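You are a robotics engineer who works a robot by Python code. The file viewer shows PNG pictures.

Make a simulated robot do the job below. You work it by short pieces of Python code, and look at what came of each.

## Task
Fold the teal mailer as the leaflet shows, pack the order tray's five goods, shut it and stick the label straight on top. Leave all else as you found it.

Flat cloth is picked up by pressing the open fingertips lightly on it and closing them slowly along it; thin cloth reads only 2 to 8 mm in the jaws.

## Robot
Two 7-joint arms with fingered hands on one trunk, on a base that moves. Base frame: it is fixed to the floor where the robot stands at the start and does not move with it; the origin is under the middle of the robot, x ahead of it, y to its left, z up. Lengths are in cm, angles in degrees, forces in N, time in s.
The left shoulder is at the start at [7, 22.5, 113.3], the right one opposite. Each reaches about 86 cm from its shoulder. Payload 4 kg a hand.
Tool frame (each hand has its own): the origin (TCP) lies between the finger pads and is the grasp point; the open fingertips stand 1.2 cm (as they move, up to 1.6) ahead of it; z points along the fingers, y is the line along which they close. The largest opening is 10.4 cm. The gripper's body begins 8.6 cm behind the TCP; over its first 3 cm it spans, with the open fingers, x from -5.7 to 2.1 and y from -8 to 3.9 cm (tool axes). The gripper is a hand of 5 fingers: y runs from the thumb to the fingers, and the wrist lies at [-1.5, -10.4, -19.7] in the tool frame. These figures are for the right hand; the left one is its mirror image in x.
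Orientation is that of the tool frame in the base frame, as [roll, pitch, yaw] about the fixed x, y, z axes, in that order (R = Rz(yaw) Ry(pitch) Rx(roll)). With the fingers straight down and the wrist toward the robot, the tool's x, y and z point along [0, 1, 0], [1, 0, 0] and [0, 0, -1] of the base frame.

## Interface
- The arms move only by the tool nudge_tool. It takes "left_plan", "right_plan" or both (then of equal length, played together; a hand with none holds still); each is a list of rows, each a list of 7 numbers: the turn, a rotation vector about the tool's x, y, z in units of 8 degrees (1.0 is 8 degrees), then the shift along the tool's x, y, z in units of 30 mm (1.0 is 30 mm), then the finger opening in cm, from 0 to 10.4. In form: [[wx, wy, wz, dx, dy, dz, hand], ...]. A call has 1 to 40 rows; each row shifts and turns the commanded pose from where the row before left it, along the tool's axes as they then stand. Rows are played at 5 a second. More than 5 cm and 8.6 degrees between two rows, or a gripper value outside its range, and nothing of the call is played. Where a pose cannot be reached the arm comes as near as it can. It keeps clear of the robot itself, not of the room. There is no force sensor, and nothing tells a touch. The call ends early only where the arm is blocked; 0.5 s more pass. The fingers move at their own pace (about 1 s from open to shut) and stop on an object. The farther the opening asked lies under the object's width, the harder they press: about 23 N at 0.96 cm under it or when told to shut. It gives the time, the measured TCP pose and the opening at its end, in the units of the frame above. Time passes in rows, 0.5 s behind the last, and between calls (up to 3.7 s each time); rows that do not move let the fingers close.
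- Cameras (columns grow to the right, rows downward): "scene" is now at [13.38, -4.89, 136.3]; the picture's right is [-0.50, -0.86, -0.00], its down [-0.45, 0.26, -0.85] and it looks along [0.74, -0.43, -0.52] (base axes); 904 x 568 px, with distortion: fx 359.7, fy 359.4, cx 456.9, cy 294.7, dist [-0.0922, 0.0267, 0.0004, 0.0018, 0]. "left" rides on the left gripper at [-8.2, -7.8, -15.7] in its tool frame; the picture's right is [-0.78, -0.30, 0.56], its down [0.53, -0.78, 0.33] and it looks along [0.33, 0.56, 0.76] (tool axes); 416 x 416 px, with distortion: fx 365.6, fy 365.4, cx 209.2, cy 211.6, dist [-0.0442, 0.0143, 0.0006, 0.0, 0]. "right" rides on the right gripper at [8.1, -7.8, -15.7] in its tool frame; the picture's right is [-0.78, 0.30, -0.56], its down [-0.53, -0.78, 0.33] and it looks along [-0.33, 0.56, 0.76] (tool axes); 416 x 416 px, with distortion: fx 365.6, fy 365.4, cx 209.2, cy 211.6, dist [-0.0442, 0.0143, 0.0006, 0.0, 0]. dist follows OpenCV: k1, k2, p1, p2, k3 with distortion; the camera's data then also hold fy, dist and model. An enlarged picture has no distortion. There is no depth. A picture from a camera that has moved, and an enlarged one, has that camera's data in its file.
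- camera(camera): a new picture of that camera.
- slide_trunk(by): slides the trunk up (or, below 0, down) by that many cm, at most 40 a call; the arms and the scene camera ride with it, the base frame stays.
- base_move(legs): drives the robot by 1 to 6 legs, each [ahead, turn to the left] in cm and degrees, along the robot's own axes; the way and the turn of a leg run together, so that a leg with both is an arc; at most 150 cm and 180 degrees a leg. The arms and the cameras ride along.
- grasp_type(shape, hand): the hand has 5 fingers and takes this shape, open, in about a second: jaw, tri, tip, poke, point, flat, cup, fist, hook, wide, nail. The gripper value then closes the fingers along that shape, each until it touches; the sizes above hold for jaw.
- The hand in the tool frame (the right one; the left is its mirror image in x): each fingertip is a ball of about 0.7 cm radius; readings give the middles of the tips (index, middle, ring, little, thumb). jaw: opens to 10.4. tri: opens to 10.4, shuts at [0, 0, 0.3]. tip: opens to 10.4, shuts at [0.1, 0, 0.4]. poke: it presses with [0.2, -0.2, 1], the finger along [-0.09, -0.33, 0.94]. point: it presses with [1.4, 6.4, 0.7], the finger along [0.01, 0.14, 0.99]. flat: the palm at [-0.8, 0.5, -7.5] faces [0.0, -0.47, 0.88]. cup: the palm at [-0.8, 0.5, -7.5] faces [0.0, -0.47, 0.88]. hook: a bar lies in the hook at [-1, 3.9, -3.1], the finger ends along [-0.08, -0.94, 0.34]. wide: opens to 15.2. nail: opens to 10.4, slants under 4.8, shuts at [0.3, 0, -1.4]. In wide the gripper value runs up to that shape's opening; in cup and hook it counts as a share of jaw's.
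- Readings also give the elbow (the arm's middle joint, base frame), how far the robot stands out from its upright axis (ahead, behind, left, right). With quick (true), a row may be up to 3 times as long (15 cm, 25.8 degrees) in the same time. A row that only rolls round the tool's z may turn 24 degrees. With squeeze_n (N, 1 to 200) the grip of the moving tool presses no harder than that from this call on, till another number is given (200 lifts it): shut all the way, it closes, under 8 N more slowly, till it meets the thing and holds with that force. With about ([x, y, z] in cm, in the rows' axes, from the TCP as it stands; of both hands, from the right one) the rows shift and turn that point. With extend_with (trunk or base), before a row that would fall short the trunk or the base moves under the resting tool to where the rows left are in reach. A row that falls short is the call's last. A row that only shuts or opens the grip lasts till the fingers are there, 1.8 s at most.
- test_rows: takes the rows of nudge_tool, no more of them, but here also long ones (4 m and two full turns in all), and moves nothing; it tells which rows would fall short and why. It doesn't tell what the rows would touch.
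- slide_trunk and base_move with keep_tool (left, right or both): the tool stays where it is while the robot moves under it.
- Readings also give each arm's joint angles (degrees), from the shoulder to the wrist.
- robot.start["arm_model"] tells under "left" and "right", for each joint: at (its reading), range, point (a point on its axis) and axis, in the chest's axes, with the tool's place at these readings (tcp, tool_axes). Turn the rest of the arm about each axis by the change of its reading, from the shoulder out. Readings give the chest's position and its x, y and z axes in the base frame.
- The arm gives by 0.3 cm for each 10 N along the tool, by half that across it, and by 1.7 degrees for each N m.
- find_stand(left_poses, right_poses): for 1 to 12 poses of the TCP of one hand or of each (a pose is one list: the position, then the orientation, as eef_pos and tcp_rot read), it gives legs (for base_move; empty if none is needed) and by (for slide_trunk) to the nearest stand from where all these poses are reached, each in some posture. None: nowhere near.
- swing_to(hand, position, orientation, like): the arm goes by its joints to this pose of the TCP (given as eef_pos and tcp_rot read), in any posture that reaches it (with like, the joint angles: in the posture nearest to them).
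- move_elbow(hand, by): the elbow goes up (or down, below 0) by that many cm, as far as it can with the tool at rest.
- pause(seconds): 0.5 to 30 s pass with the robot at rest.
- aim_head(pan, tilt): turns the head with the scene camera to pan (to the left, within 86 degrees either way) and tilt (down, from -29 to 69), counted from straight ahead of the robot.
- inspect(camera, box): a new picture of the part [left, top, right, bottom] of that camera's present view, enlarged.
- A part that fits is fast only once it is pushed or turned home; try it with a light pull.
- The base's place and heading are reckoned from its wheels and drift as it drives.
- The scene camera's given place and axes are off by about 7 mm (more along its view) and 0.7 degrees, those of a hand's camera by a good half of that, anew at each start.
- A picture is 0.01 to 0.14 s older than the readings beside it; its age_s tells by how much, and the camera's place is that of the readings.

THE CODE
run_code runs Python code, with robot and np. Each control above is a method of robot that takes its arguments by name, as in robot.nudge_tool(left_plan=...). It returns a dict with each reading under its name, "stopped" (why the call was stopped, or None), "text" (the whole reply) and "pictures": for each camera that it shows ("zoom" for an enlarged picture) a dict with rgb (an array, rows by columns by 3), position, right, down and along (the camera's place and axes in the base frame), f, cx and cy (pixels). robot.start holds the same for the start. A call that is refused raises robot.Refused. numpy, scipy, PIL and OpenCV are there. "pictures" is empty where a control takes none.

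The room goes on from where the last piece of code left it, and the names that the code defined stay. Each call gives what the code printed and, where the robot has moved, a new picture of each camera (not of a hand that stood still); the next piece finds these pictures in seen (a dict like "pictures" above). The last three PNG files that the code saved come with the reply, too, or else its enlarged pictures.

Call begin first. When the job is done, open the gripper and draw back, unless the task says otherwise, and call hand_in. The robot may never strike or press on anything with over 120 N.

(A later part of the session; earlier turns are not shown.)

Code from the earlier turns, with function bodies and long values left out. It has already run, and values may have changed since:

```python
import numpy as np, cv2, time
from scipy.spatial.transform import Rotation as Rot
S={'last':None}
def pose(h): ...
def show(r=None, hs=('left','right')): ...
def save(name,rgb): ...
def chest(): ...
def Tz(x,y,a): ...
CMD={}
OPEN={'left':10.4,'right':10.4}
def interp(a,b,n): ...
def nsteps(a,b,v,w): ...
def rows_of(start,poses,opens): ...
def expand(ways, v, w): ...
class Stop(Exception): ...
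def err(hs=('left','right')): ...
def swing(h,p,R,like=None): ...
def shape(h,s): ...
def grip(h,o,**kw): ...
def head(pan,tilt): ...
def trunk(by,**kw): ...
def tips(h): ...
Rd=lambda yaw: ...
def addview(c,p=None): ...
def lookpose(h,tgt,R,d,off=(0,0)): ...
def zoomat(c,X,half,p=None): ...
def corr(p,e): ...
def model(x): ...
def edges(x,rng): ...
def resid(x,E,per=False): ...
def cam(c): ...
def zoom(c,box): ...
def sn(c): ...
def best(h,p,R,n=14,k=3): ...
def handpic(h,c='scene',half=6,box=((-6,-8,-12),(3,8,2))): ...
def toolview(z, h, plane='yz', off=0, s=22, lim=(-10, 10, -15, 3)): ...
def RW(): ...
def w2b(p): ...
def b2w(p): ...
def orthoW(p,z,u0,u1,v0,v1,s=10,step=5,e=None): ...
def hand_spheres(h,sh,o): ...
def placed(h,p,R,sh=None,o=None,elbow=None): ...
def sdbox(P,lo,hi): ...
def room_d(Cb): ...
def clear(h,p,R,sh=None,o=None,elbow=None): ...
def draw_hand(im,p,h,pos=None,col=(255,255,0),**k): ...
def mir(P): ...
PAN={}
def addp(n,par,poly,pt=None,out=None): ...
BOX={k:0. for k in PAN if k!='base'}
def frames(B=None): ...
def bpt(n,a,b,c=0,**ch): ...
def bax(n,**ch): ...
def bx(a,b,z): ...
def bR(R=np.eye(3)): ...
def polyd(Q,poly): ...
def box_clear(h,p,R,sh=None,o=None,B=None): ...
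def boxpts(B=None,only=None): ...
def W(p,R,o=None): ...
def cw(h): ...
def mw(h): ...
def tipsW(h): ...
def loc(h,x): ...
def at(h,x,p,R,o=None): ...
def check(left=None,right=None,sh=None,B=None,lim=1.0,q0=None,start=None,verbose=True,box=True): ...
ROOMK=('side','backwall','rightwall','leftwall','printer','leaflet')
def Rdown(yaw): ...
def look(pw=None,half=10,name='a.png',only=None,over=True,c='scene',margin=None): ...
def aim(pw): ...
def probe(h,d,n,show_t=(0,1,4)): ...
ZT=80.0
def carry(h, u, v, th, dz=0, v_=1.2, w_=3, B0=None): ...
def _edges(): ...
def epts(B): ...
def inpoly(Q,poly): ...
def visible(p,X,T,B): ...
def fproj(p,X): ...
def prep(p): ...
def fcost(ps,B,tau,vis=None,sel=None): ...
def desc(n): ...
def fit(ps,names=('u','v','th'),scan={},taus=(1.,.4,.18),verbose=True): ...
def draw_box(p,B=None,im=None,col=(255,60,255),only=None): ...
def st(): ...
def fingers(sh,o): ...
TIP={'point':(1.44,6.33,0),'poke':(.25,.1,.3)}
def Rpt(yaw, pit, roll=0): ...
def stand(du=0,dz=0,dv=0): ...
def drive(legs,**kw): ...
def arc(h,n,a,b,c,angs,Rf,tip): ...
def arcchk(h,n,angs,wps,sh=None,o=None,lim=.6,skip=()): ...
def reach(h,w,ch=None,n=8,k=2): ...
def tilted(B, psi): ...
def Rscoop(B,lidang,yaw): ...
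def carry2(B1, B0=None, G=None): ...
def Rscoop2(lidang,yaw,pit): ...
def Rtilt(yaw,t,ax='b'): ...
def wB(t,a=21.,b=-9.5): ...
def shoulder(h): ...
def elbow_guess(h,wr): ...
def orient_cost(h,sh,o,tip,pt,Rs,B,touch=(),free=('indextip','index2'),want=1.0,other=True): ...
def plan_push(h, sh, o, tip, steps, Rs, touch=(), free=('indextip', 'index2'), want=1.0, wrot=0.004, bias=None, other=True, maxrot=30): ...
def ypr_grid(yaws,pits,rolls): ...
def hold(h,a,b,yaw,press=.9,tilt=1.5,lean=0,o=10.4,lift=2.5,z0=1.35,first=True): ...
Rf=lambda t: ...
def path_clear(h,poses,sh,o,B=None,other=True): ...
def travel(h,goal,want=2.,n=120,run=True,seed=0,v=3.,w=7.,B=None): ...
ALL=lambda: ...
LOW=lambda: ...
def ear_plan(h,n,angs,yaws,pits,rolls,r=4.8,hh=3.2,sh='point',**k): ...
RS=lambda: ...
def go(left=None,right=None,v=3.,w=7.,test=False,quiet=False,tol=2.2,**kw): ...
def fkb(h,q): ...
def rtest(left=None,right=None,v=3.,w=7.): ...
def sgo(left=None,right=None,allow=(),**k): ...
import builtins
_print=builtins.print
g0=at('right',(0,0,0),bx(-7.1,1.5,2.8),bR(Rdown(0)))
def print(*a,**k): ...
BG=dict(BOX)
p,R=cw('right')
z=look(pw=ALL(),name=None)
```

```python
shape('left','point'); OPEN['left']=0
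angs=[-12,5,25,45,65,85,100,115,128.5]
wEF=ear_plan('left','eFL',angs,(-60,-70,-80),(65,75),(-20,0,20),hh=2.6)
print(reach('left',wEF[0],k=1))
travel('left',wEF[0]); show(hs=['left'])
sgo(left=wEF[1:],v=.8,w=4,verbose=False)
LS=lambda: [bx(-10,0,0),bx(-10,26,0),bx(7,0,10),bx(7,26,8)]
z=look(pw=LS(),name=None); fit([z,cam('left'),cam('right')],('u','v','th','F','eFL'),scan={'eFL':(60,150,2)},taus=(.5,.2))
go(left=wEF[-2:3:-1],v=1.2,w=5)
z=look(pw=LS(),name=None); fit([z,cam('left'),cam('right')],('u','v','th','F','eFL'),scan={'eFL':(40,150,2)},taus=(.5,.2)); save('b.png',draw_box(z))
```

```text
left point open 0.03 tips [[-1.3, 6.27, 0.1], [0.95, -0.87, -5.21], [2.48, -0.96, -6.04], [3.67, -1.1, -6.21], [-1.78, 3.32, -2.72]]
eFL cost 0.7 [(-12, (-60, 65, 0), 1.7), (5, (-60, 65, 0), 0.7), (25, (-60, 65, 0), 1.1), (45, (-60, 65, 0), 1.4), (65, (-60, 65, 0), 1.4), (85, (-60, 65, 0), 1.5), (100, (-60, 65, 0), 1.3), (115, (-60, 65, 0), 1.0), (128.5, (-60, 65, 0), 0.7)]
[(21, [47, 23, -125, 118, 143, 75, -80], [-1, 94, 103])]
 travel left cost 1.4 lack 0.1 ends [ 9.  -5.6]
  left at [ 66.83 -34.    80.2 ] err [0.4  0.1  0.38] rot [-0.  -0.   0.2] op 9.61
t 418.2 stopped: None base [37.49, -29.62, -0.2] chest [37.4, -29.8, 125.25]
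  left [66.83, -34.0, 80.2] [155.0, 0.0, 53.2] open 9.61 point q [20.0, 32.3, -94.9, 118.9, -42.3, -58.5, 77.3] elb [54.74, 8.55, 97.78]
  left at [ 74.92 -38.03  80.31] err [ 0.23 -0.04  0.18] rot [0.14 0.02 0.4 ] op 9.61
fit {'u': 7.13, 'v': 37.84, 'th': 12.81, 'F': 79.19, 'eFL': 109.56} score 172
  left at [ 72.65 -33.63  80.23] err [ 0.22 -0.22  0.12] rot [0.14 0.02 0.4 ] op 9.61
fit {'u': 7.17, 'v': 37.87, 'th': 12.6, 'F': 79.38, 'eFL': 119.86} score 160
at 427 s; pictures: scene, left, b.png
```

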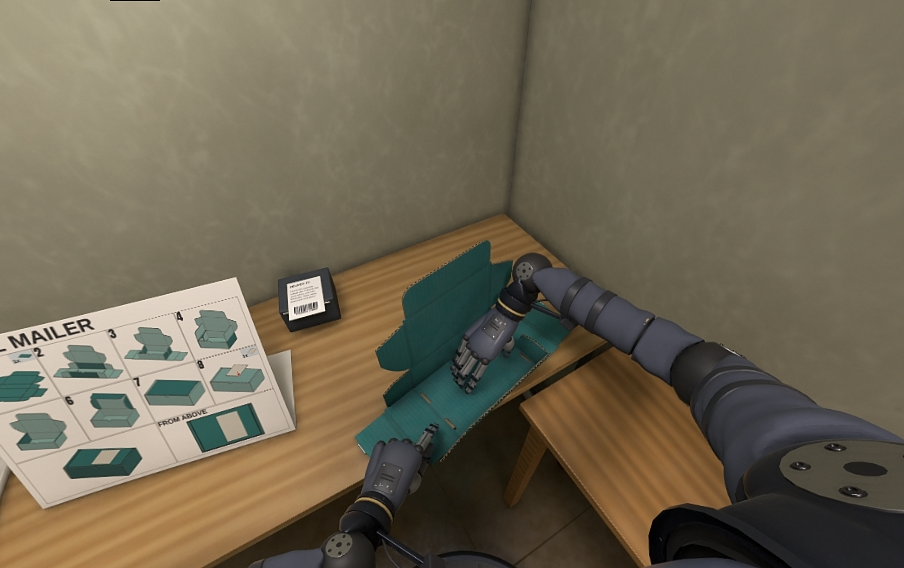

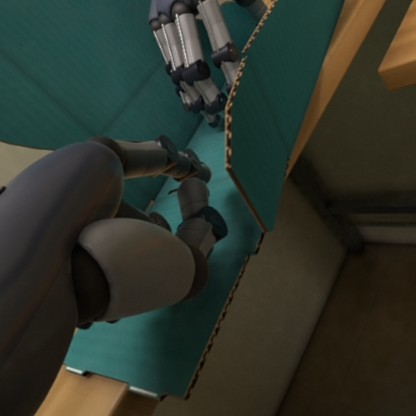

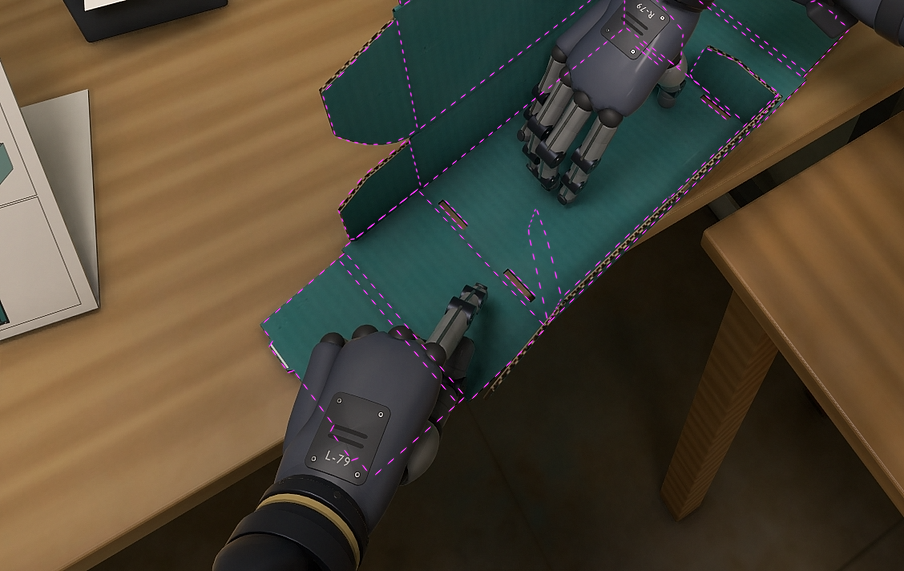

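```python
def path_clear(h,poses,sh,o,B=None,other=True):
    C,r,N=hand_spheres(h,sh,o); N=np.array(N); K=len(poses); big=np.isin(N,('camera','wrist','cuff'))
    P=np.array([b2w(C@R.T+p) for p,R in poses]); wr=P[:,list(N).index('wrist')]; el,L=elbow_guess(h,wr)
    ts=np.linspace(.2,1,5); P=np.concatenate([P,wr[:,None]+(el-wr)[:,None]*ts[None,:,None]],1); r=np.r_[r+big*.8,4.5+1.9*ts]
    flat=P.reshape(-1,3); m=np.full((K,5),9.); rt=np.tile(r,K)
    def put(j,d): m[:,j]=np.minimum(m[:,j],d.reshape(K,-1).min(1))
    for n,(R,t) in frames(B).items():
        Q=(flat-t)@R; poly=PAN[n]['poly']; d=sdbox(Q,poly.min(0)-[0,0,.001],poly.max(0)+[0,0,.001]); i=np.where(d<rt+3)[0]
        if len(i): d[i]=polyd(Q[i],poly)
        put(0 if abs(R[2,2])<.98 or t[2]>ZT+3 else 1,d-rt-.08)
    for n,d in room_d(w2b(flat)).items(): put(1 if n=='table' else 2,d-rt-(0 if n=='table' else 1))
    if other:
        oh='left' if h=='right' else 'right'; C2,r2,N2=placed(oh,*CMD[oh],elbow=np.array(S['last'][oh+'_elbow'])); C2=b2w(C2); d=np.full(len(flat),99.)
        for c,rr in zip(C2,r2): d=np.minimum(d,np.linalg.norm(flat-c,axis=1)-rr)
        put(3,d-rt-1)
    c=b2w(chest()[0]); d=np.hypot(flat[:,0]-c[0],flat[:,1]-c[1])-np.where(flat[:,2]>c[2]-22,13,8)-rt; put(4,d.reshape(K,-1)[:,:len(C)])
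    ax=np.array([RW().T@R@np.array([0,.602,.799]) for p,R in poses]); fa=(wr-el)/np.linalg.norm(wr-el,axis=1,keepdims=True); j6=np.degrees(np.arccos(np.clip((ax*fa).sum(1),-1,1)))
    return m,np.maximum(0,L-61)**2+np.maximum(0,25-L)**2+np.maximum(0,j6-100)**2*.02
def travel(h,goal,want=2.,n=150,run=True,seed=0,v=3.,w=7.,B=None):
    rs=np.random.RandomState(seed); a=CMD[h]; b=goal[:2]; sh=S['last'][h+'_shape']; o=max(OPEN[h],goal[2] or 0) if len(goal)>2 else OPEN[h]
    m0,pen0=path_clear(h,[a,b],sh,o,B); wl=np.array([1.5 if h=='left' else -1.5,-5,-10.])
    if m0[1,:4].min()<-.3 or pen0[1]>12: print(' goal',m0[1],pen0[1]); raise Stop('bad goal')
    def build(x):
        p1=(a[0]+x[0:3],a[1]); p3=(b[0]+x[3:6],b[1]); Rm=Rot.from_rotvec(x[9:12]*.03).as_matrix()@interp(a,b,2)[0][1]
        p2=((p1[0]+a[1]@wl+p3[0]+b[1]@wl)/2-Rm@wl+x[6:9],Rm); return [p1,p2,p3,b]
    def cost(x):
        wp=build(x); ps=[]; c=a
        for k in wp: ps+=interp(c,k,nsteps(c,k,1.6,8)); c=k
        m,pen=path_clear(h,ps,sh,o,B); P=np.array([p for p,R in ps]); s=np.cumsum(np.linalg.norm(np.diff(np.r_[[a[0]],P],axis=0),axis=1))[:,None]
        need=np.minimum(want,np.minimum(m0[0]+.25*s,m0[1]+.25*(s[-1]-s)))
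        return (np.maximum(0,need-m)**2).sum()*10+pen.sum()*.3+.02*s[-1,0]+.01*np.abs(x[9:]).sum(),float((need-m).max())
    best=None
    for k,u,l in ((0,0,0),(3,0,0),(0,4,3),(4,3,5),(7,0,5),(0,9,3),(7,7,8)):
        x=np.r_[-a[1][:,2]*k+[0,0,u],-b[1][:,2]*k+[0,0,u],0,0,l,0,0,0]; c=cost(x)
        if best is None or c[0]<best[0][0]: best=(c,x)
    for i in range(n):
        if best[0][1]<.15 and best[0][0]<3: break
        x=best[1]+rs.randn(12)*rs.choice([1.,2.5,5.])*(rs.rand(12)<.4)*np.r_[np.ones(6),1.5,1.5,1.5,2,2,2]; c=cost(x)
        if c[0]<best[0][0]: best=(c,x)
    wp=[(p,R,None) for p,R in build(best[1])]
    if len(goal)>2 and goal[2] is not None: wp[1]=wp[1][:2]+(goal[2],)
    print(' travel',h,'cost %.1f lack %.1f'%best[0],'goal clr',m0[1].round(1))
    if best[0][1]>.8: raise Stop('no clear way')
    if run: return sgo(**{h:wp},v=v,w=w,verbose=False)
    return wp
zl=cam('left'); fit([S['z'],zl,cam('right')],('u','v','th','F','eFL'),scan={'eFL':(-50,40,2)},taus=(.5,.2)); save('a.png',draw_box(zl)); save('b.png',draw_box(S['z']))
```

```text
fit {'u': 7.13, 'v': 37.9, 'th': 12.81, 'F': 79.34, 'eFL': -7.77} score 173
at 429 s; pictures: a.png, b.png
```

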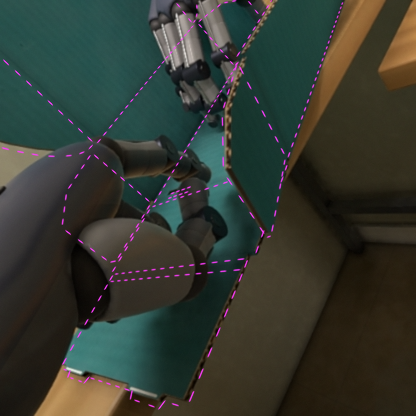

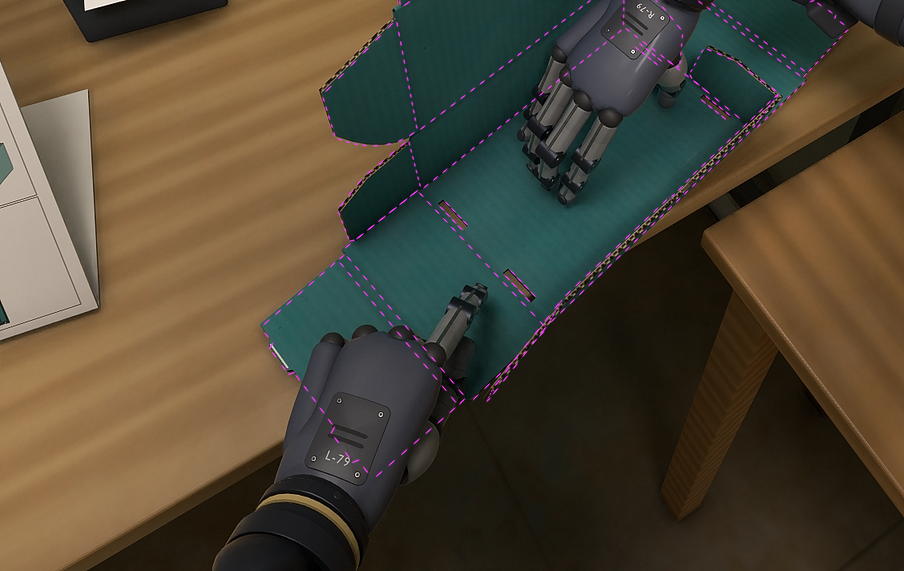

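```python
RfL=bR(Rpt(-60,62))
wF=[at('left',TIP['point'],bpt('F',-12.3,7,-.85,F=t),RfL) for t in (62,75,85,94)]
travel('left',wF[0],want=1.5)
sgo(left=wF[1:],v=.6,verbose=False)
z=look(pw=LOW(),name=None); fit([z,cam('left'),cam('right')],('u','v','th','F','eFL','eFR'),scan={'F':(70,110,1)},taus=(.5,.2))
go(left=wF[2::-1],v=1)
z=look(pw=LOW(),name=None); fit([z,cam('left'),cam('right')],('u','v','th','F','eFL','eFR'),scan={'F':(70,110,1)},taus=(.5,.2)); save('b.png',draw_box(z))
```

```text
goal [-0.84  4.57  9.    7.6   3.95] 0.0
Traceback (most recent call last):
  File "code79", line 4, in <module>
    travel('left',wF[0],want=1.5)
    ~~~~~~^^^^^^^^^^^^^^^^^^^^^^^
  File "code78", line 23, in travel
    if m0[1,:4].min()<-.3 or pen0[1]>12: print(' goal',m0[1],pen0[1]); raise Stop('bad goal')
                                                                       ^^^^^^^^^^^^^^^^^^^^^^
Stop: bad goal
at 429 s; pictures: none, as the robot has not moved
```

```python
def push_plan(h,n,a,b,angs,yaws,pits,rolls,sh='point',c=-.85,**k):
    steps=[(bpt(n,a,b,c,**{n:t}),dict(BOX,**{n:max(t,BOX[n])})) for t in angs]
    G,Rs=ypr_grid(yaws,pits,rolls); bias=np.array([1e-4*g[2]**2 for g in G])
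    idx,m,cc=plan_push(h,sh,0,TIP[sh],steps,Rs,touch=(n,),bias=bias,**k)
    print(n,'cost %.1f'%cc,[(t,G[i],mm) for t,i,mm in zip(angs,idx,m)])
    return [at(h,TIP[sh],st_[0],Rs[i]) for st_,i in zip(steps,idx)]
wF=push_plan('left','F',-12.3,8.5,(62,75,85,94),(-30,-40,-50,-60),(65,),(-20,0,20))
travel('left',wF[0],want=1.5)
sgo(left=wF[1:],v=.6,verbose=False)
z=look(pw=LOW(),name=None); fit([z,cam('left'),cam('right')],('u','v','th','F','eFL','eFR'),scan={'F':(70,110,1)},taus=(.5,.2))
go(left=wF[2::-1],v=1)
z=look(pw=LOW(),name=None); fit([z,cam('left'),cam('right')],('u','v','th','F','eFL','eFR'),scan={'F':(70,110,1)},taus=(.5,.2)); save('b.png',draw_box(z))
```

```text
F cost 0.0 [(62, (-30, 65, 0), 2.6), (75, (-30, 65, 0), 1.4), (85, (-30, 65, 0), 1.2), (94, (-30, 65, 0), 1.4)]
 travel left cost 0.6 lack 0.0 goal clr [1.7 4.6 9.  8.4 1.7]
  left at [ 66.21 -43.63  81.71] err [0.05 0.02 0.08] rot [-0.   -0.    0.39] op 9.61
  left at [ 68.85 -42.65  82.92] err [ 0.14 -0.08  0.22] rot [ 0.09 -0.11  0.09] op 9.61
fit {'u': 7.25, 'v': 37.91, 'th': 12.69, 'F': 92.98, 'eFL': -7.75, 'eFR': 95.1} score 213
  left at [ 66.46 -43.76  81.71] err [ 0.3  -0.11  0.08] rot [-0.02 -0.2   0.19] op 0.0
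fit {'u': 7.3, 'v': 37.9, 'th': 12.24, 'F': 89.09, 'eFL': -7.34, 'eFR': 95.09} score 217
at 440 s; pictures: scene, left, b.png
```

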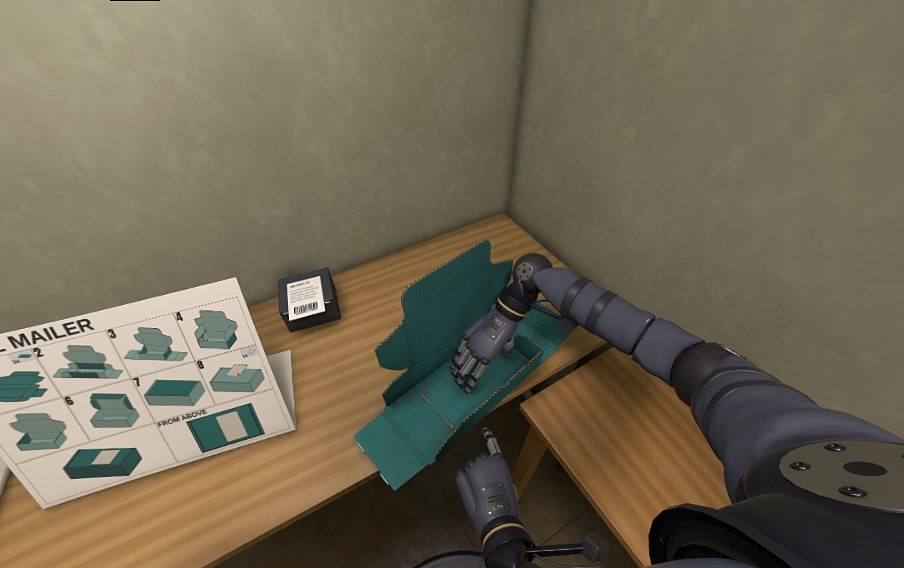

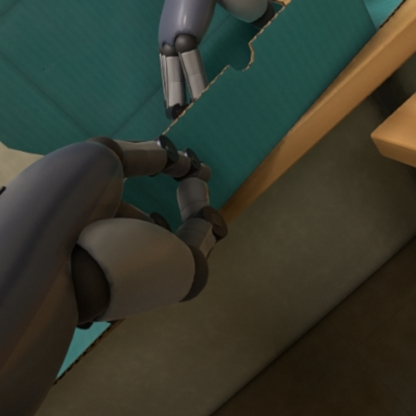

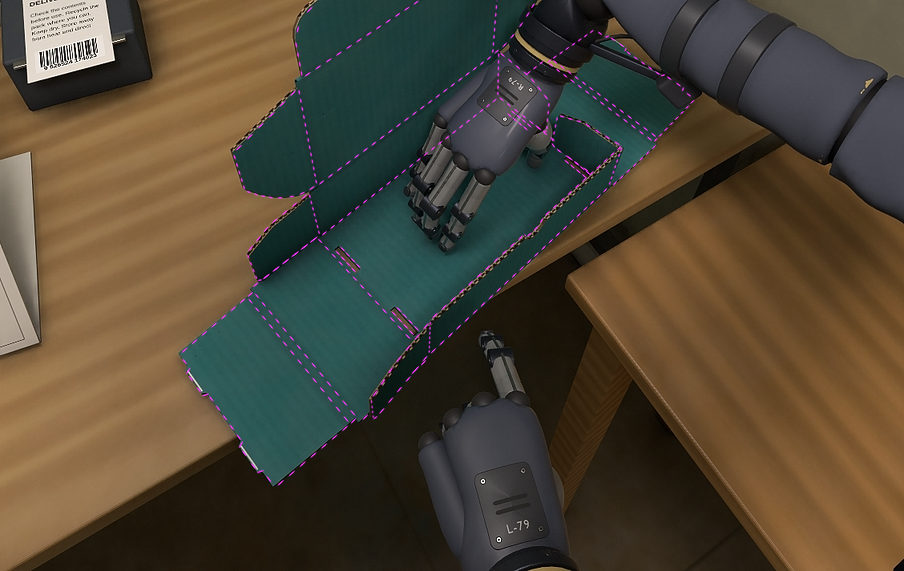

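```python
angs=[-28,-12,5,25,45,65,85,100,115,128.5]
wEF=ear_plan('left','eFL',angs,(-40,-50,-60,-70),(65,),(0,),hh=2.6)
travel('left',wEF[0],want=1.5)
sgo(left=wEF[1:4],v=.8,w=4,verbose=False)
z=look(pw=LS(),name=None); fit([z,cam('left'),cam('right')],('u','v','th','F','eFL'),scan={'eFL':(-20,60,2)},taus=(.5,.2))
if BOX['eFL']>10:
    go(left=wEF[4:],v=.8,w=4)
    z=look(pw=LS(),name=None); fit([z,cam('left'),cam('right')],('u','v','th','F','eFL'),scan={'eFL':(60,150,2)},taus=(.5,.2))
    go(left=wEF[-2:4:-1],v=1.2,w=5)
    z=look(pw=LS(),name=None); fit([z,cam('left'),cam('right')],('u','v','th','F','eFL'),scan={'eFL':(40,150,2)},taus=(.5,.2))
save('b.png',draw_box(z))
```

```text
eFL cost 0.7 [(-28, (-60, 65, 0), 2.1), (-12, (-60, 65, 0), 0.8), (5, (-60, 65, 0), 0.8), (25, (-60, 65, 0), 1.2), (45, (-60, 65, 0), 1.5), (65, (-60, 65, 0), 1.3), (85, (-60, 65, 0), 1.3), (100, (-60, 65, 0), 1.3), (115, (-60, 65, 0), 1.0), (128.5, (-60, 65, 0), 0.7)]
 travel left cost 1.0 lack 0.0 goal clr [1.8 3.  9.  9.  0. ]
  left at [ 66.12 -35.04  80.15] err [ 0.17 -0.14  0.28] rot [-0.08 -0.44  0.16] op 0.0
  left at [ 69.71 -32.54  80.02] err [ 0.17 -0.07  0.08] rot [-0.09 -0.44 -0.04] op 9.61
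fit {'u': 7.32, 'v': 37.87, 'th': 12.19, 'F': 89.19, 'eFL': 29.96} score 209
  left at [ 75.34 -37.66  80.06] err [0.34 0.13 0.08] rot [-0.15 -0.52  0.16] op 0.03
fit {'u': 7.25, 'v': 37.87, 'th': 12.16, 'F': 88.02, 'eFL': 124.15} score 214
  left at [ 72.89 -33.07  80.26] err [0.11 0.12 0.28] rot [-0.15 -0.52  0.16] op 0.03
fit {'u': 7.24, 'v': 37.86, 'th': 11.96, 'F': 87.23, 'eFL': 89.24} score 194
at 457 s; pictures: scene, left, b.png
```

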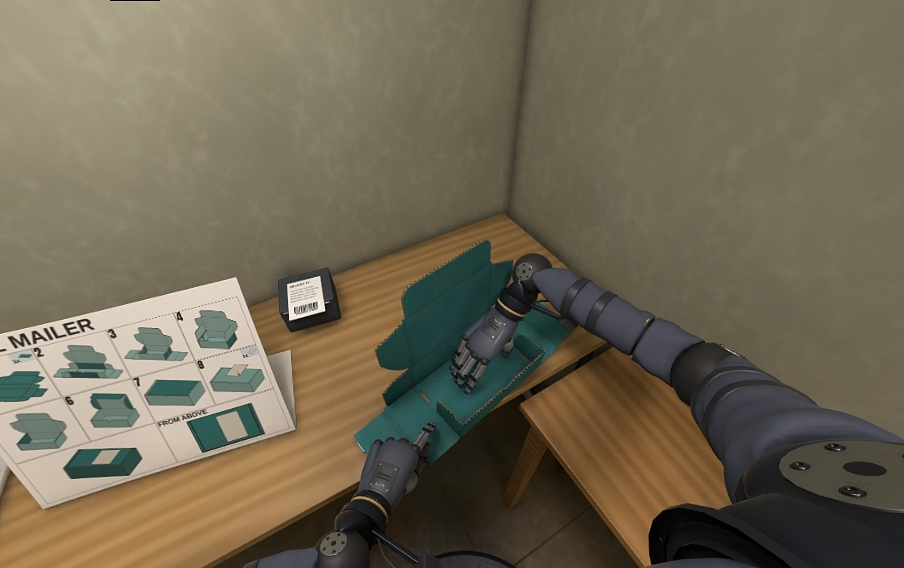

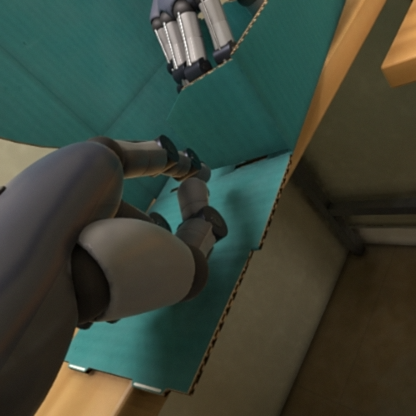

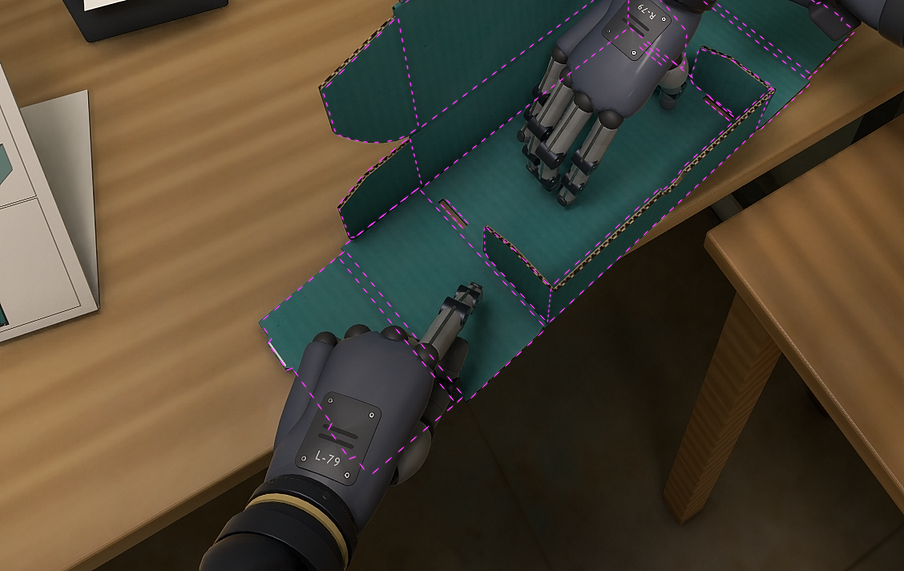

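```python
wE=ear_plan('left','eFL',[70,95,115,132],(-60,),(65,),(0,),hh=2.6)
go(left=wE[1:],v=.9,quiet=True); go(left=wE[2::-1],v=1.2,quiet=True)
z=look(pw=LS(),name=None); fit([z,cam('left'),cam('right')],('u','v','th','F','B','lid','eFL','eBL','wL'),taus=(.5,.2))
angs=[-20,-10,5,25,45,65,85,100,115,130]
wEB=ear_plan('left','eBL',angs,range(-120,-69,10),(55,65,75),(-20,-10,0,10,20),hh=2.6,r=5.2,want=.8)
travel('left',wEB[0],want=1.5)
sgo(left=wEB[1:4],v=.8,w=4,verbose=False)
z=look(pw=LS(),name=None); fit([z,cam('left'),cam('right')],('u','v','th','B','lid','eBL'),scan={'eBL':(-20,60,2)},taus=(.5,.2))
if BOX['eBL']>10:
    go(left=wEB[4:],v=.8,w=4)
    z=look(pw=LS(),name=None); fit([z,cam('left'),cam('right')],('u','v','th','B','lid','eBL'),scan={'eBL':(60,150,2)},taus=(.5,.2))
    go(left=wEB[-2:4:-1],v=1.2,w=5)
    z=look(pw=LS(),name=None); fit([z,cam('left'),cam('right')],('u','v','th','F','B','lid','eBL','eFL'),scan={'eBL':(40,150,2)},taus=(.5,.2))
save('b.png',draw_box(z))
```

```text
eFL cost 0.6 [(70, (-60, 65, 0), 1.4), (95, (-60, 65, 0), 1.3), (115, (-60, 65, 0), 1.0), (132, (-60, 65, 0), 0.6)]
fit {'u': 7.3, 'v': 37.86, 'th': 12.05, 'F': 85.21, 'B': 86.9, 'lid': 1.44, 'eFL': 91.57, 'eBL': 1.38, 'wL': 1.14} score 182
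eBL cost 2.2 [(-20, (-70, 65, 20), 1.4), (-10, (-80, 65, 10), 0.9), (5, (-100, 65, -10), 0.3), (25, (-100, 65, -10), 0.8), (45, (-90, 65, -10), 1.0), (65, (-90, 65, -10), 1.4), (85, (-90, 65, -10), 1.5), (100, (-90, 65, -10), 1.6), (115, (-90, 65, -10), 1.5), (130, (-90, 65, -10), 1.1)]
 travel left cost 0.7 lack 0.1 goal clr [1.5 1.4 2.1 9.  9. ]
  left at [ 86.92 -25.27  80.2 ] err [0.11 0.08 0.06] rot [-0.17  0.05 -0.01] op 9.62
  left at [ 82.94 -26.46  79.96] err [0.22 0.18 0.03] rot [ 0.08 -0.3   0.47] op 9.62
fit {'u': 7.22, 'v': 37.9, 'th': 11.98, 'B': 88.08, 'lid': 1.93, 'eBL': 21.44} score 226
  left at [ 82.08 -35.03  80.36] err [0.3  0.19 0.27] rot [ 0.08 -0.2  -0.03] op 0.01
fit {'u': 7.22, 'v': 37.87, 'th': 12.07, 'B': 88.14, 'lid': 1.96, 'eBL': 129.98} score 188
  left at [ 79.92 -29.67  80.15] err [0.11 0.27 0.07] rot [ 0.08 -0.2   0.07] op 9.63
fit {'u': 7.25, 'v': 37.85, 'th': 12.08, 'F': 85.0, 'B': 87.06, 'lid': 0.94, 'eBL': 97.86, 'eFL': 91.78} score 193
at 482 s; pictures: scene, left, b.png
```

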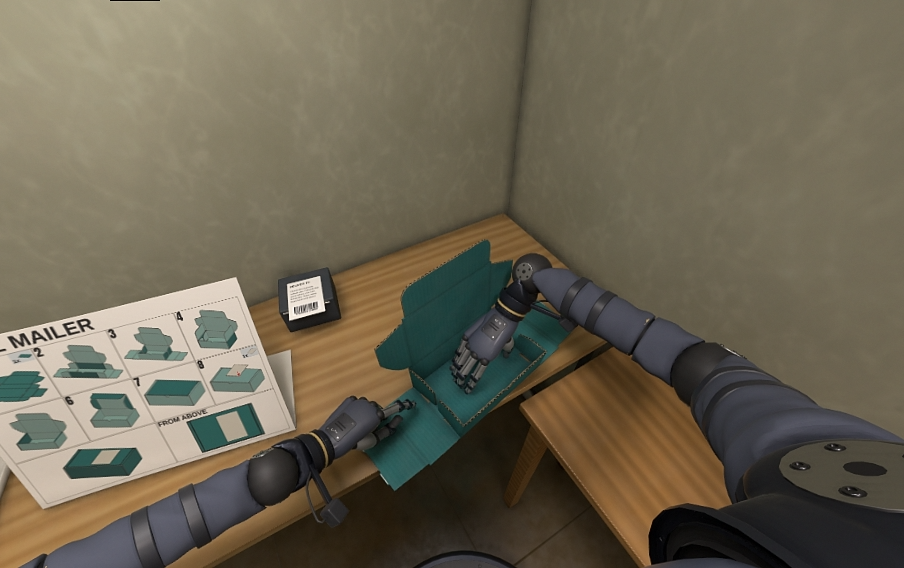

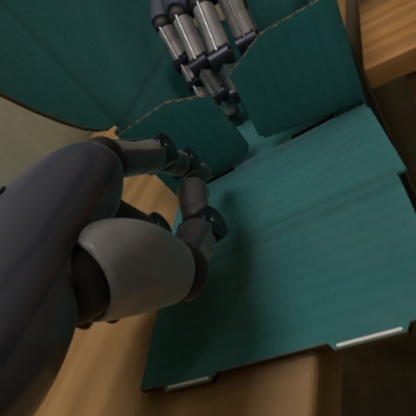

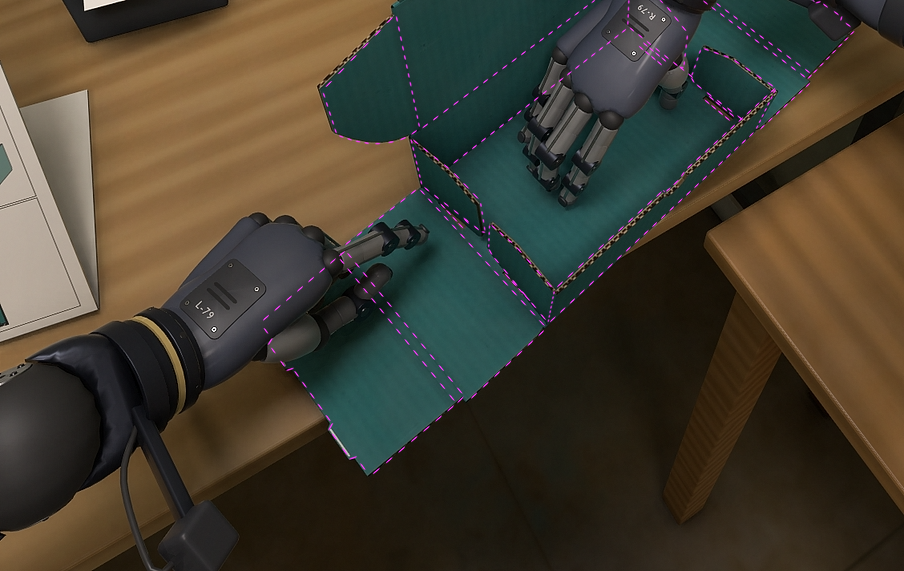

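```python
p,R=cw('left'); go(left=W(p+[-1,2,6],R),quiet=True)
hold('right',-.3,-4.3,90,press=1.0,lean=2,o=6,z0=1.45)
z=look(pw=ALL(),name=None); fit([z,cam('left'),cam('right')],('u','v','th','F','B','lid','eBL','eFL'),taus=(.5,.2))
angs=[-9,0,12,25,40,55,70,82,90]
steps=[(bpt('iL',np.interp(t,[0,40,90],[-4.7,-4.2,-2.5]),24.0,-.85,oL=t),dict(BOX,oL=max(t,0))) for t in angs]
G,Rs=ypr_grid(range(-90,1,15),(-10,5,20,35,50,65),(-30,0,30,60)); bias=np.array([1e-4*g[2]**2 for g in G])
idx,m,cc=plan_push('left','point',0,TIP['point'],steps,Rs,touch=('iL',),bias=bias,want=.9)
print(cc,[(t,G[i],mm) for t,i,mm in zip(angs,idx,m)])
wS=[at('left',TIP['point'],s_[0],Rs[i]) for s_,i in zip(steps,idx)]
print(reach('left',wS[0]),path_clear('left',[w[:2] for w in wS],'point',0)[0][:,4])
```

```text
chk right n 5 ikerr 0.0 margin 28 {'table': (0.6, 'thumbtip', 0), 'base': (0.4, 'thumbtip', 0)}
  right at [ 85.68 -53.62  81.56] err [-0.22  0.09  1.11] rot [-0.83 -0.34 -0.21] op 5.88
  tipz [81.14 81.22 81.73 83.   81.23]
fit {'u': 7.26, 'v': 37.85, 'th': 12.16, 'F': 85.31, 'B': 86.45, 'lid': 1.9, 'eBL': 97.05, 'eFL': 93.4} score 268
2.625676883274124 [(-9, (-45, 20, 30), 1.4), (0, (-45, 5, 30), 0.5), (12, (-45, 5, 30), 0.8), (25, (-45, 5, 30), 1.2), (40, (-45, 5, 30), 1.5), (55, (-45, 5, 30), 1.7), (70, (-45, 5, 30), 1.8), (82, (-45, 5, 30), 1.8), (90, (-45, 5, 30), 1.7)]
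[(50, [-6, 27, -61, 71, 29, 60, -42], [-24, 100, 95]), (19, [31, 24, -128, 71, 84, 89, -61], [-8, 96, 98])] [5.82 7.84 7.98 8.11 8.3  9.   9.   9.   9.  ]
at 487 s; pictures: scene, right, left, 519_zoom.png
```

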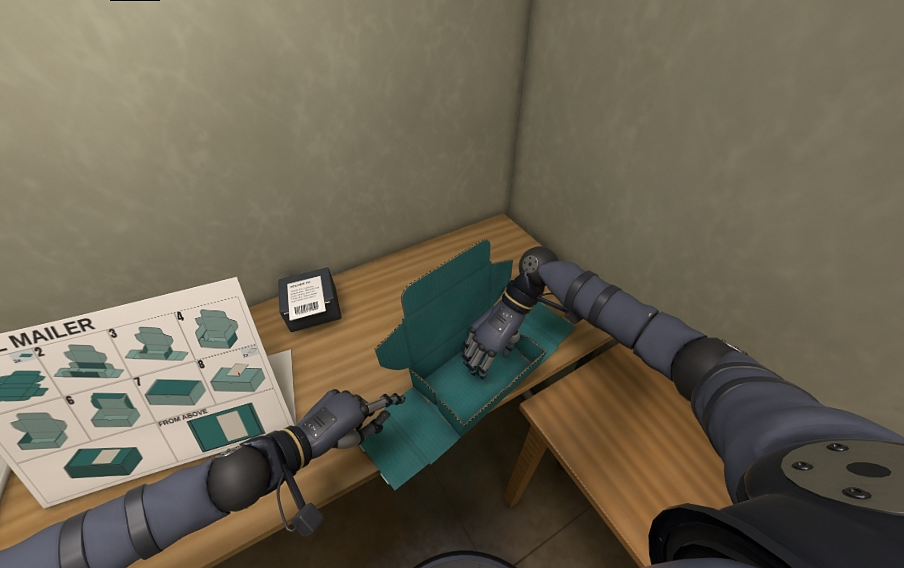

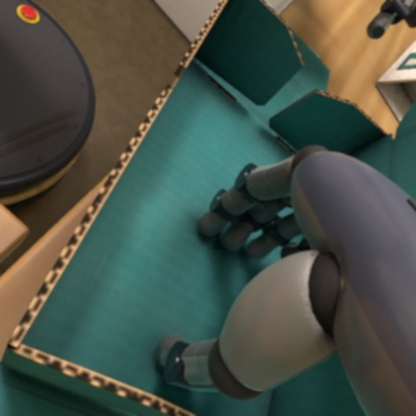

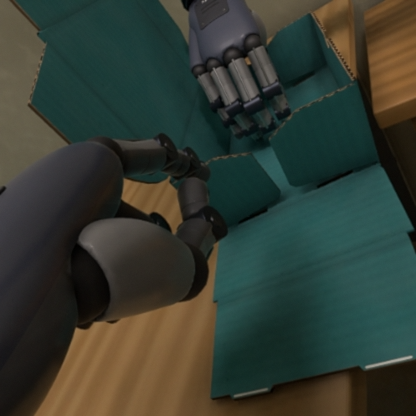

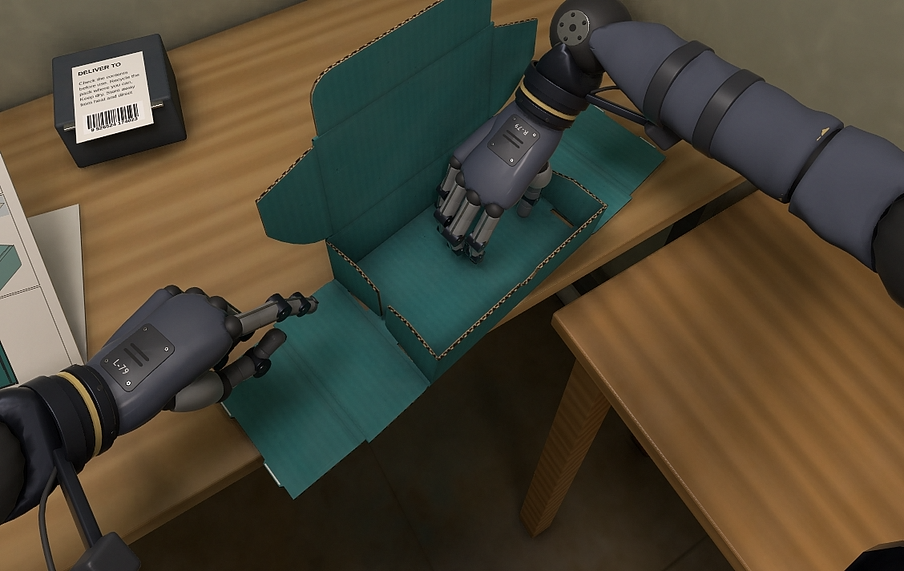

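```python
Rk=bR(Rpt(-45,15,25))
wS=[at('left',TIP['point'],s_[0],Rk) for s_ in steps]
arcchk('left','oL',angs,wS,lim=.8)
w0=at('left',TIP['point'],steps[0][0]+bR()@np.array([-4,3,0]),Rk)
travel('left',w0); show(hs=['left'])
sgo(left=wS[:7],v=.9,w=4,verbose=False)
LT=lambda: [bx(-10,-2,0),bx(-10,26,0),bx(7,0,14),bx(7,26,8),bx(0,12,15)]
z=look(pw=LT(),name=None); fit([z,cam('left'),cam('right')],('u','v','th','F','B','lid','oL','sL','iL','eFL','eBL'),scan={'oL':(40,100,2)},taus=(.5,.2)); save('a.png',draw_box(z)); err()
```

```text
-9 {'iL': (-0.1, 'index1')}
   0 {'iL': (0.2, 'index2')}
   12 {'iL': (0.2, 'indextip')}
   25 {'iL': (0.2, 'indextip')}
   40 {'iL': (0.2, 'indextip')}
   55 {'iL': (0.2, 'indextip')}
   70 {'iL': (0.1, 'indextip')}
   82 {'iL': (0.1, 'indextip')}
   90 {'iL': (0.1, 'indextip')}
 travel left cost 0.6 lack 0.0 goal clr [9.  3.1 9.  9.  2. ]
  left at [ 67.11 -24.05  72.47] err [0.35 0.06 0.25] rot [ 0.02 -0.19  0.35] op 9.63
t 491.0 stopped: None base [37.49, -29.62, -0.2] chest [37.32, -29.64, 125.23]
  left [67.11, -24.05, 72.47] [106.3, -24.2, 60.9] open 9.63 point q [-24.4, 5.7, -16.2, 63.6, -21.1, 71.9, -13.5] elb [33.01, -4.74, 94.77]
  left at [ 75.83 -31.13  86.84] err [0.11 0.29 0.33] rot [-0.03 -0.27  0.21] op 9.63
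fit {'u': 7.36, 'v': 37.84, 'th': 12.13, 'F': 84.85, 'B': 87.31, 'lid': 1.35, 'oL': 69.82, 'sL': -0.92, 'iL': 3.44, 'eFL': 90.73, 'eBL': 96.54} score 181
  left at [ 75.83 -31.13  86.84] err [0.11 0.29 0.33] rot [-0.03 -0.27  0.21] op 9.63
  right at [ 85.73 -53.73  81.55] err [-0.17 -0.02  1.1 ] rot [-1.19 -0.27 -0.32] op 6.19
at 497 s; pictures: scene, left, a.png
```

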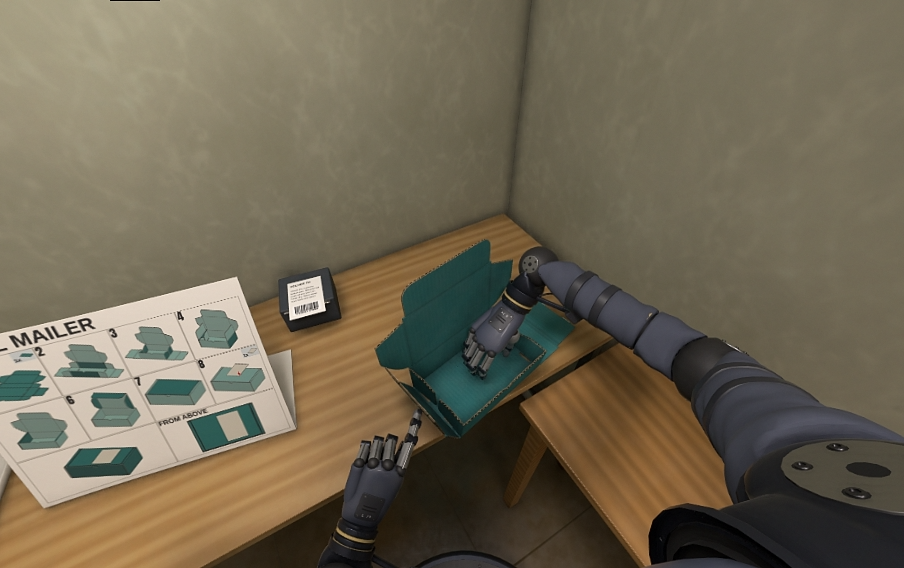

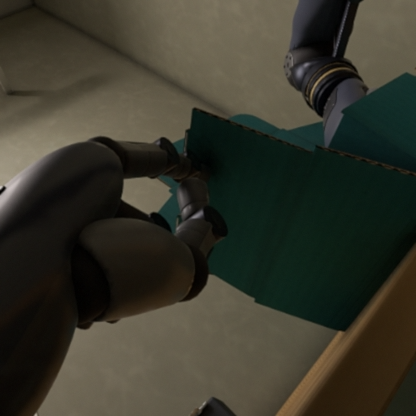

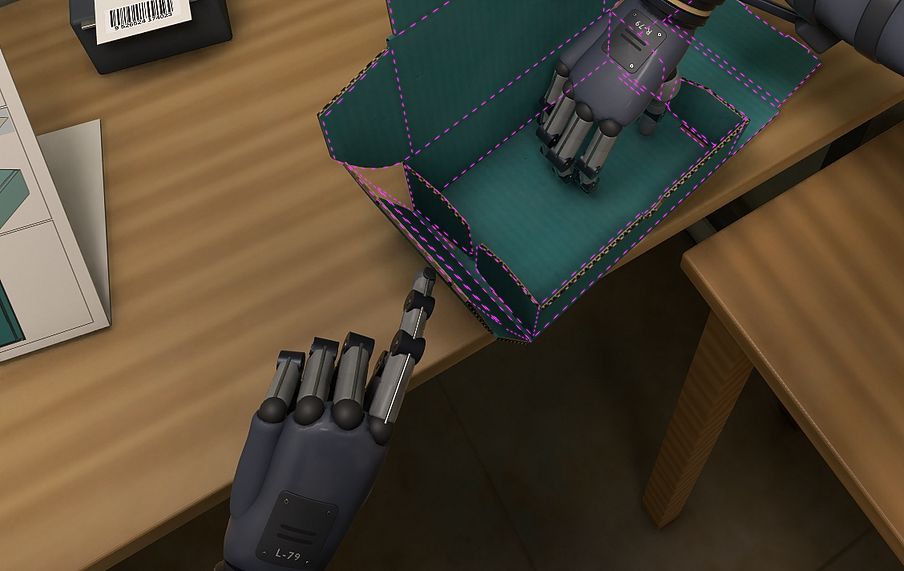

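```python
def sideB(s,o,phi,f=.5): return dict(BOX,**{'o'+s:o,'s'+s:phi*f,'i'+s:phi*(1-f)})
seq=[(78,0),(86,0),(91,3),(91,20),(91,40),(91,60),(91,80),(91,100),(91,115)]
steps=[(bpt('iL',-2.,23.6,-.85,**sideB('L',o,ph)),sideB('L',o,ph)) for o,ph in seq]
ors=[(-48,18,22),(-52,22,18),(-56,26,14),(-62,32,8),(-68,40,4),(-72,48,0),(-75,56,0),(-75,64,0),(-75,72,0)]
wR_=[at('left',TIP['point'],s_[0],bR(Rpt(*o))) for s_,o in zip(steps,ors)]
for s_,w in zip(steps,wR_):
    d=box_clear('left',w[0],w[1],B=s_[1]); d.update({'R'+k:v for k,v in box_clear('right',*pose('right'),B=s_[1]).items() if k in('iL',)}); print({k:(round(v[0],1),v[1]) for k,v in d.items() if v[0]<1.5})
check(left=wR_,box=False); rtest(left=wR_)
go(left=wR_[:3],v=.6,w=4)
z=look(pw=LT(),name=None); BOX.update(oL=89,sL=1,iL=2); fit([z,cam('left'),cam('right')],('u','v','th','F','B','lid','oL','sL','iL','eFL','eBL'),taus=(.5,.2)); save('a.png',draw_box(z))
go(left=wR_[3:6],v=.6,w=4)
z=look(pw=LT(),name=None); BOX.update(oL=91,sL=30,iL=30); zr=cam('right'); fit([z,cam('left'),zr],('u','v','th','F','B','lid','oL','sL','iL'),taus=(1,.5,.2)); save('b.png',z['rgb']); show()
```

```text
{'iL': (0.1, 'indextip')}
{'iL': (0.1, 'indextip')}
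{'iL': (0.1, 'indextip')}
{'iL': (0.0, 'indextip')}
{'iL': (0.0, 'indextip')}
{'oL': (1.3, 'thumb2'), 'sL': (1.2, 'thumb2'), 'iL': (-0.0, 'indextip')}
{'eFL': (0.7, 'thumb2'), 'oL': (0.5, 'thumb2'), 'sL': (0.3, 'thumb2'), 'iL': (-0.0, 'indextip')}
{'eFL': (-0.1, 'thumb2'), 'oL': (-0.3, 'thumb2'), 'sL': (-0.5, 'thumb2'), 'iL': (-0.5, 'thumb2')}
{'eFL': (-0.6, 'thumb2'), 'oL': (-0.9, 'thumb2'), 'sL': (-0.9, 'thumb2'), 'iL': (-0.3, 'thumb2')}
 chk left n 14 ikerr 0.0 margin 30 {}
  left at [ 77.97 -35.73  87.05] err [ 0.09 -0.07  0.1 ] rot [ 0.07 -0.29  0.37] op 0.0
fit {'u': 7.38, 'v': 37.87, 'th': 11.75, 'F': 84.42, 'B': 87.19, 'lid': 1.36, 'oL': 90.35, 'sL': 1.85, 'iL': 2.81, 'eFL': 91.11, 'eBL': 96.7} score 150
  left at [ 78.39 -38.95  86.37] err [0.32 0.15 0.22] rot [-0.24 -0.34  0.27] op 9.62
fit {'u': 7.36, 'v': 37.83, 'th': 11.94, 'F': 84.53, 'B': 87.46, 'lid': 1.79, 'oL': 90.09, 'sL': 29.52, 'iL': 29.49} score 206
t 502.0 stopped: None base [37.48, -29.62, -0.2] chest [37.33, -29.62, 125.25]
  left [78.39, -38.95, 86.37] [137.6, -0.1, 40.6] open 9.62 point q [2.9, 21.0, -52.1, 108.6, -5.5, -15.1, 20.8] elb [47.35, 2.99, 93.82]
  right [85.77, -53.7, 81.53] [179.7, 2.0, -157.9] open 6.16 jaw q [36.2, 39.4, -43.0, 75.1, 88.8, -86.0, -95.6] elb [61.04, -72.47, 104.96]
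at 502 s; pictures: scene, left, a.png, b.png
```

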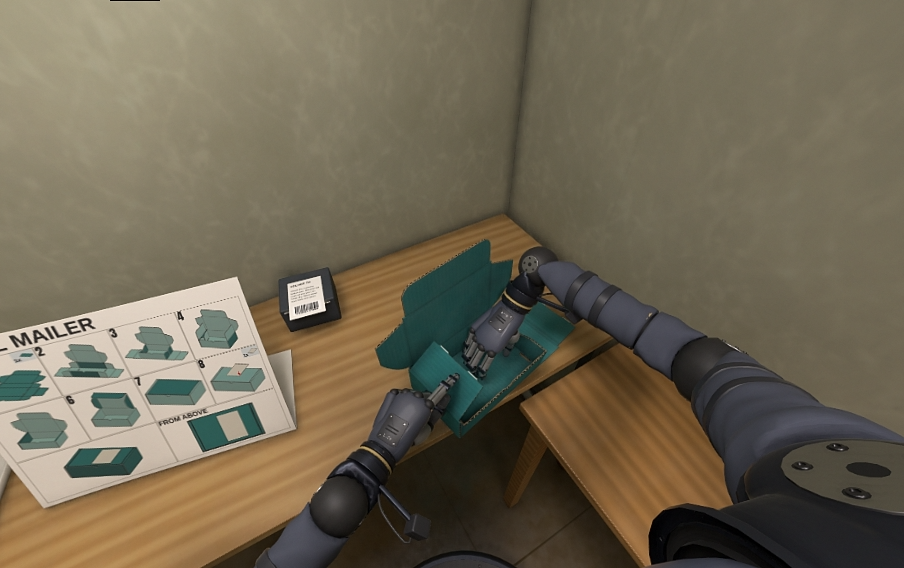

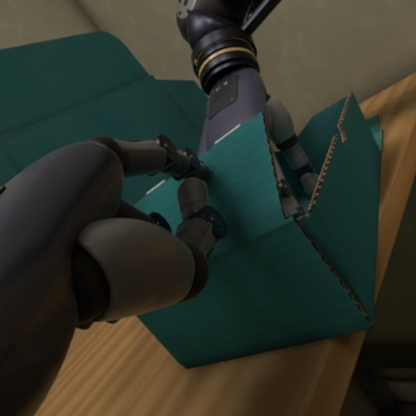

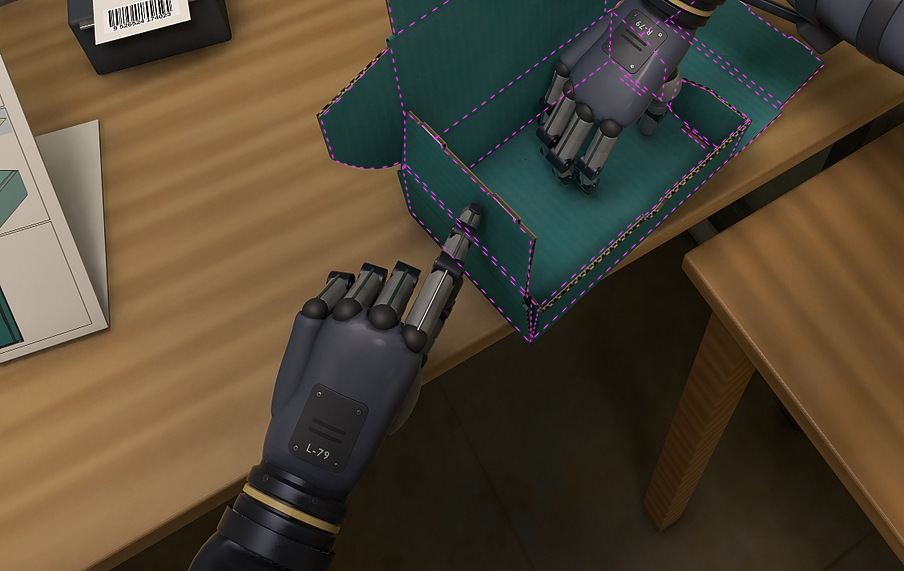

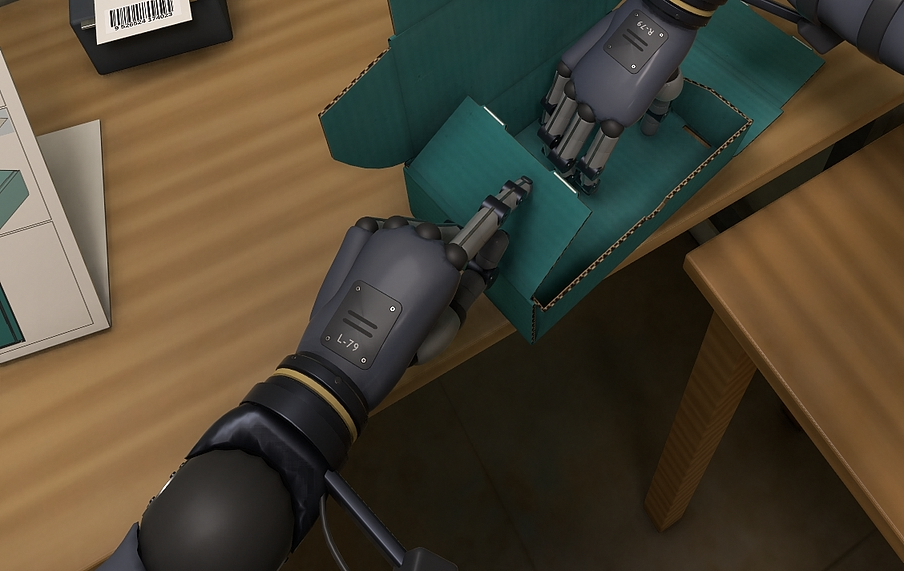

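```python
back=[at('left',TIP['point'],bpt('iL',-2.,23.6,-.85,**sideB('L',o,ph)),bR(Rpt(-62,32,8))) for o,ph in ((91,40),(88,20),(75,10),(60,5),(45,0))]
go(left=back,v=1.2,w=4)
z=look(pw=LT(),name=None); BOX.update(oL=55,sL=8,iL=8); zl=cam('left'); zr=cam('right'); fit([z,zl,zr],('u','v','th','F','B','lid','oL','sL','iL'),scan={'oL':(30,95,2),'iL':(-10,50,2)},taus=(1,.5,.2)); save('a.png',draw_box(z)); save('b.png',draw_box(zr))
```

```text
left at [ 74.3  -27.41  82.8 ] err [ 0.22  0.1  -0.01] rot [-0.16 -0.2   0.29] op 0.0
fit {'u': 7.45, 'v': 37.89, 'th': 11.91, 'F': 84.33, 'B': 86.9, 'lid': 2.24, 'oL': 63.31, 'sL': 8.57, 'iL': 10.48} score 216
at 506 s; pictures: scene, left, a.png, b.png
```

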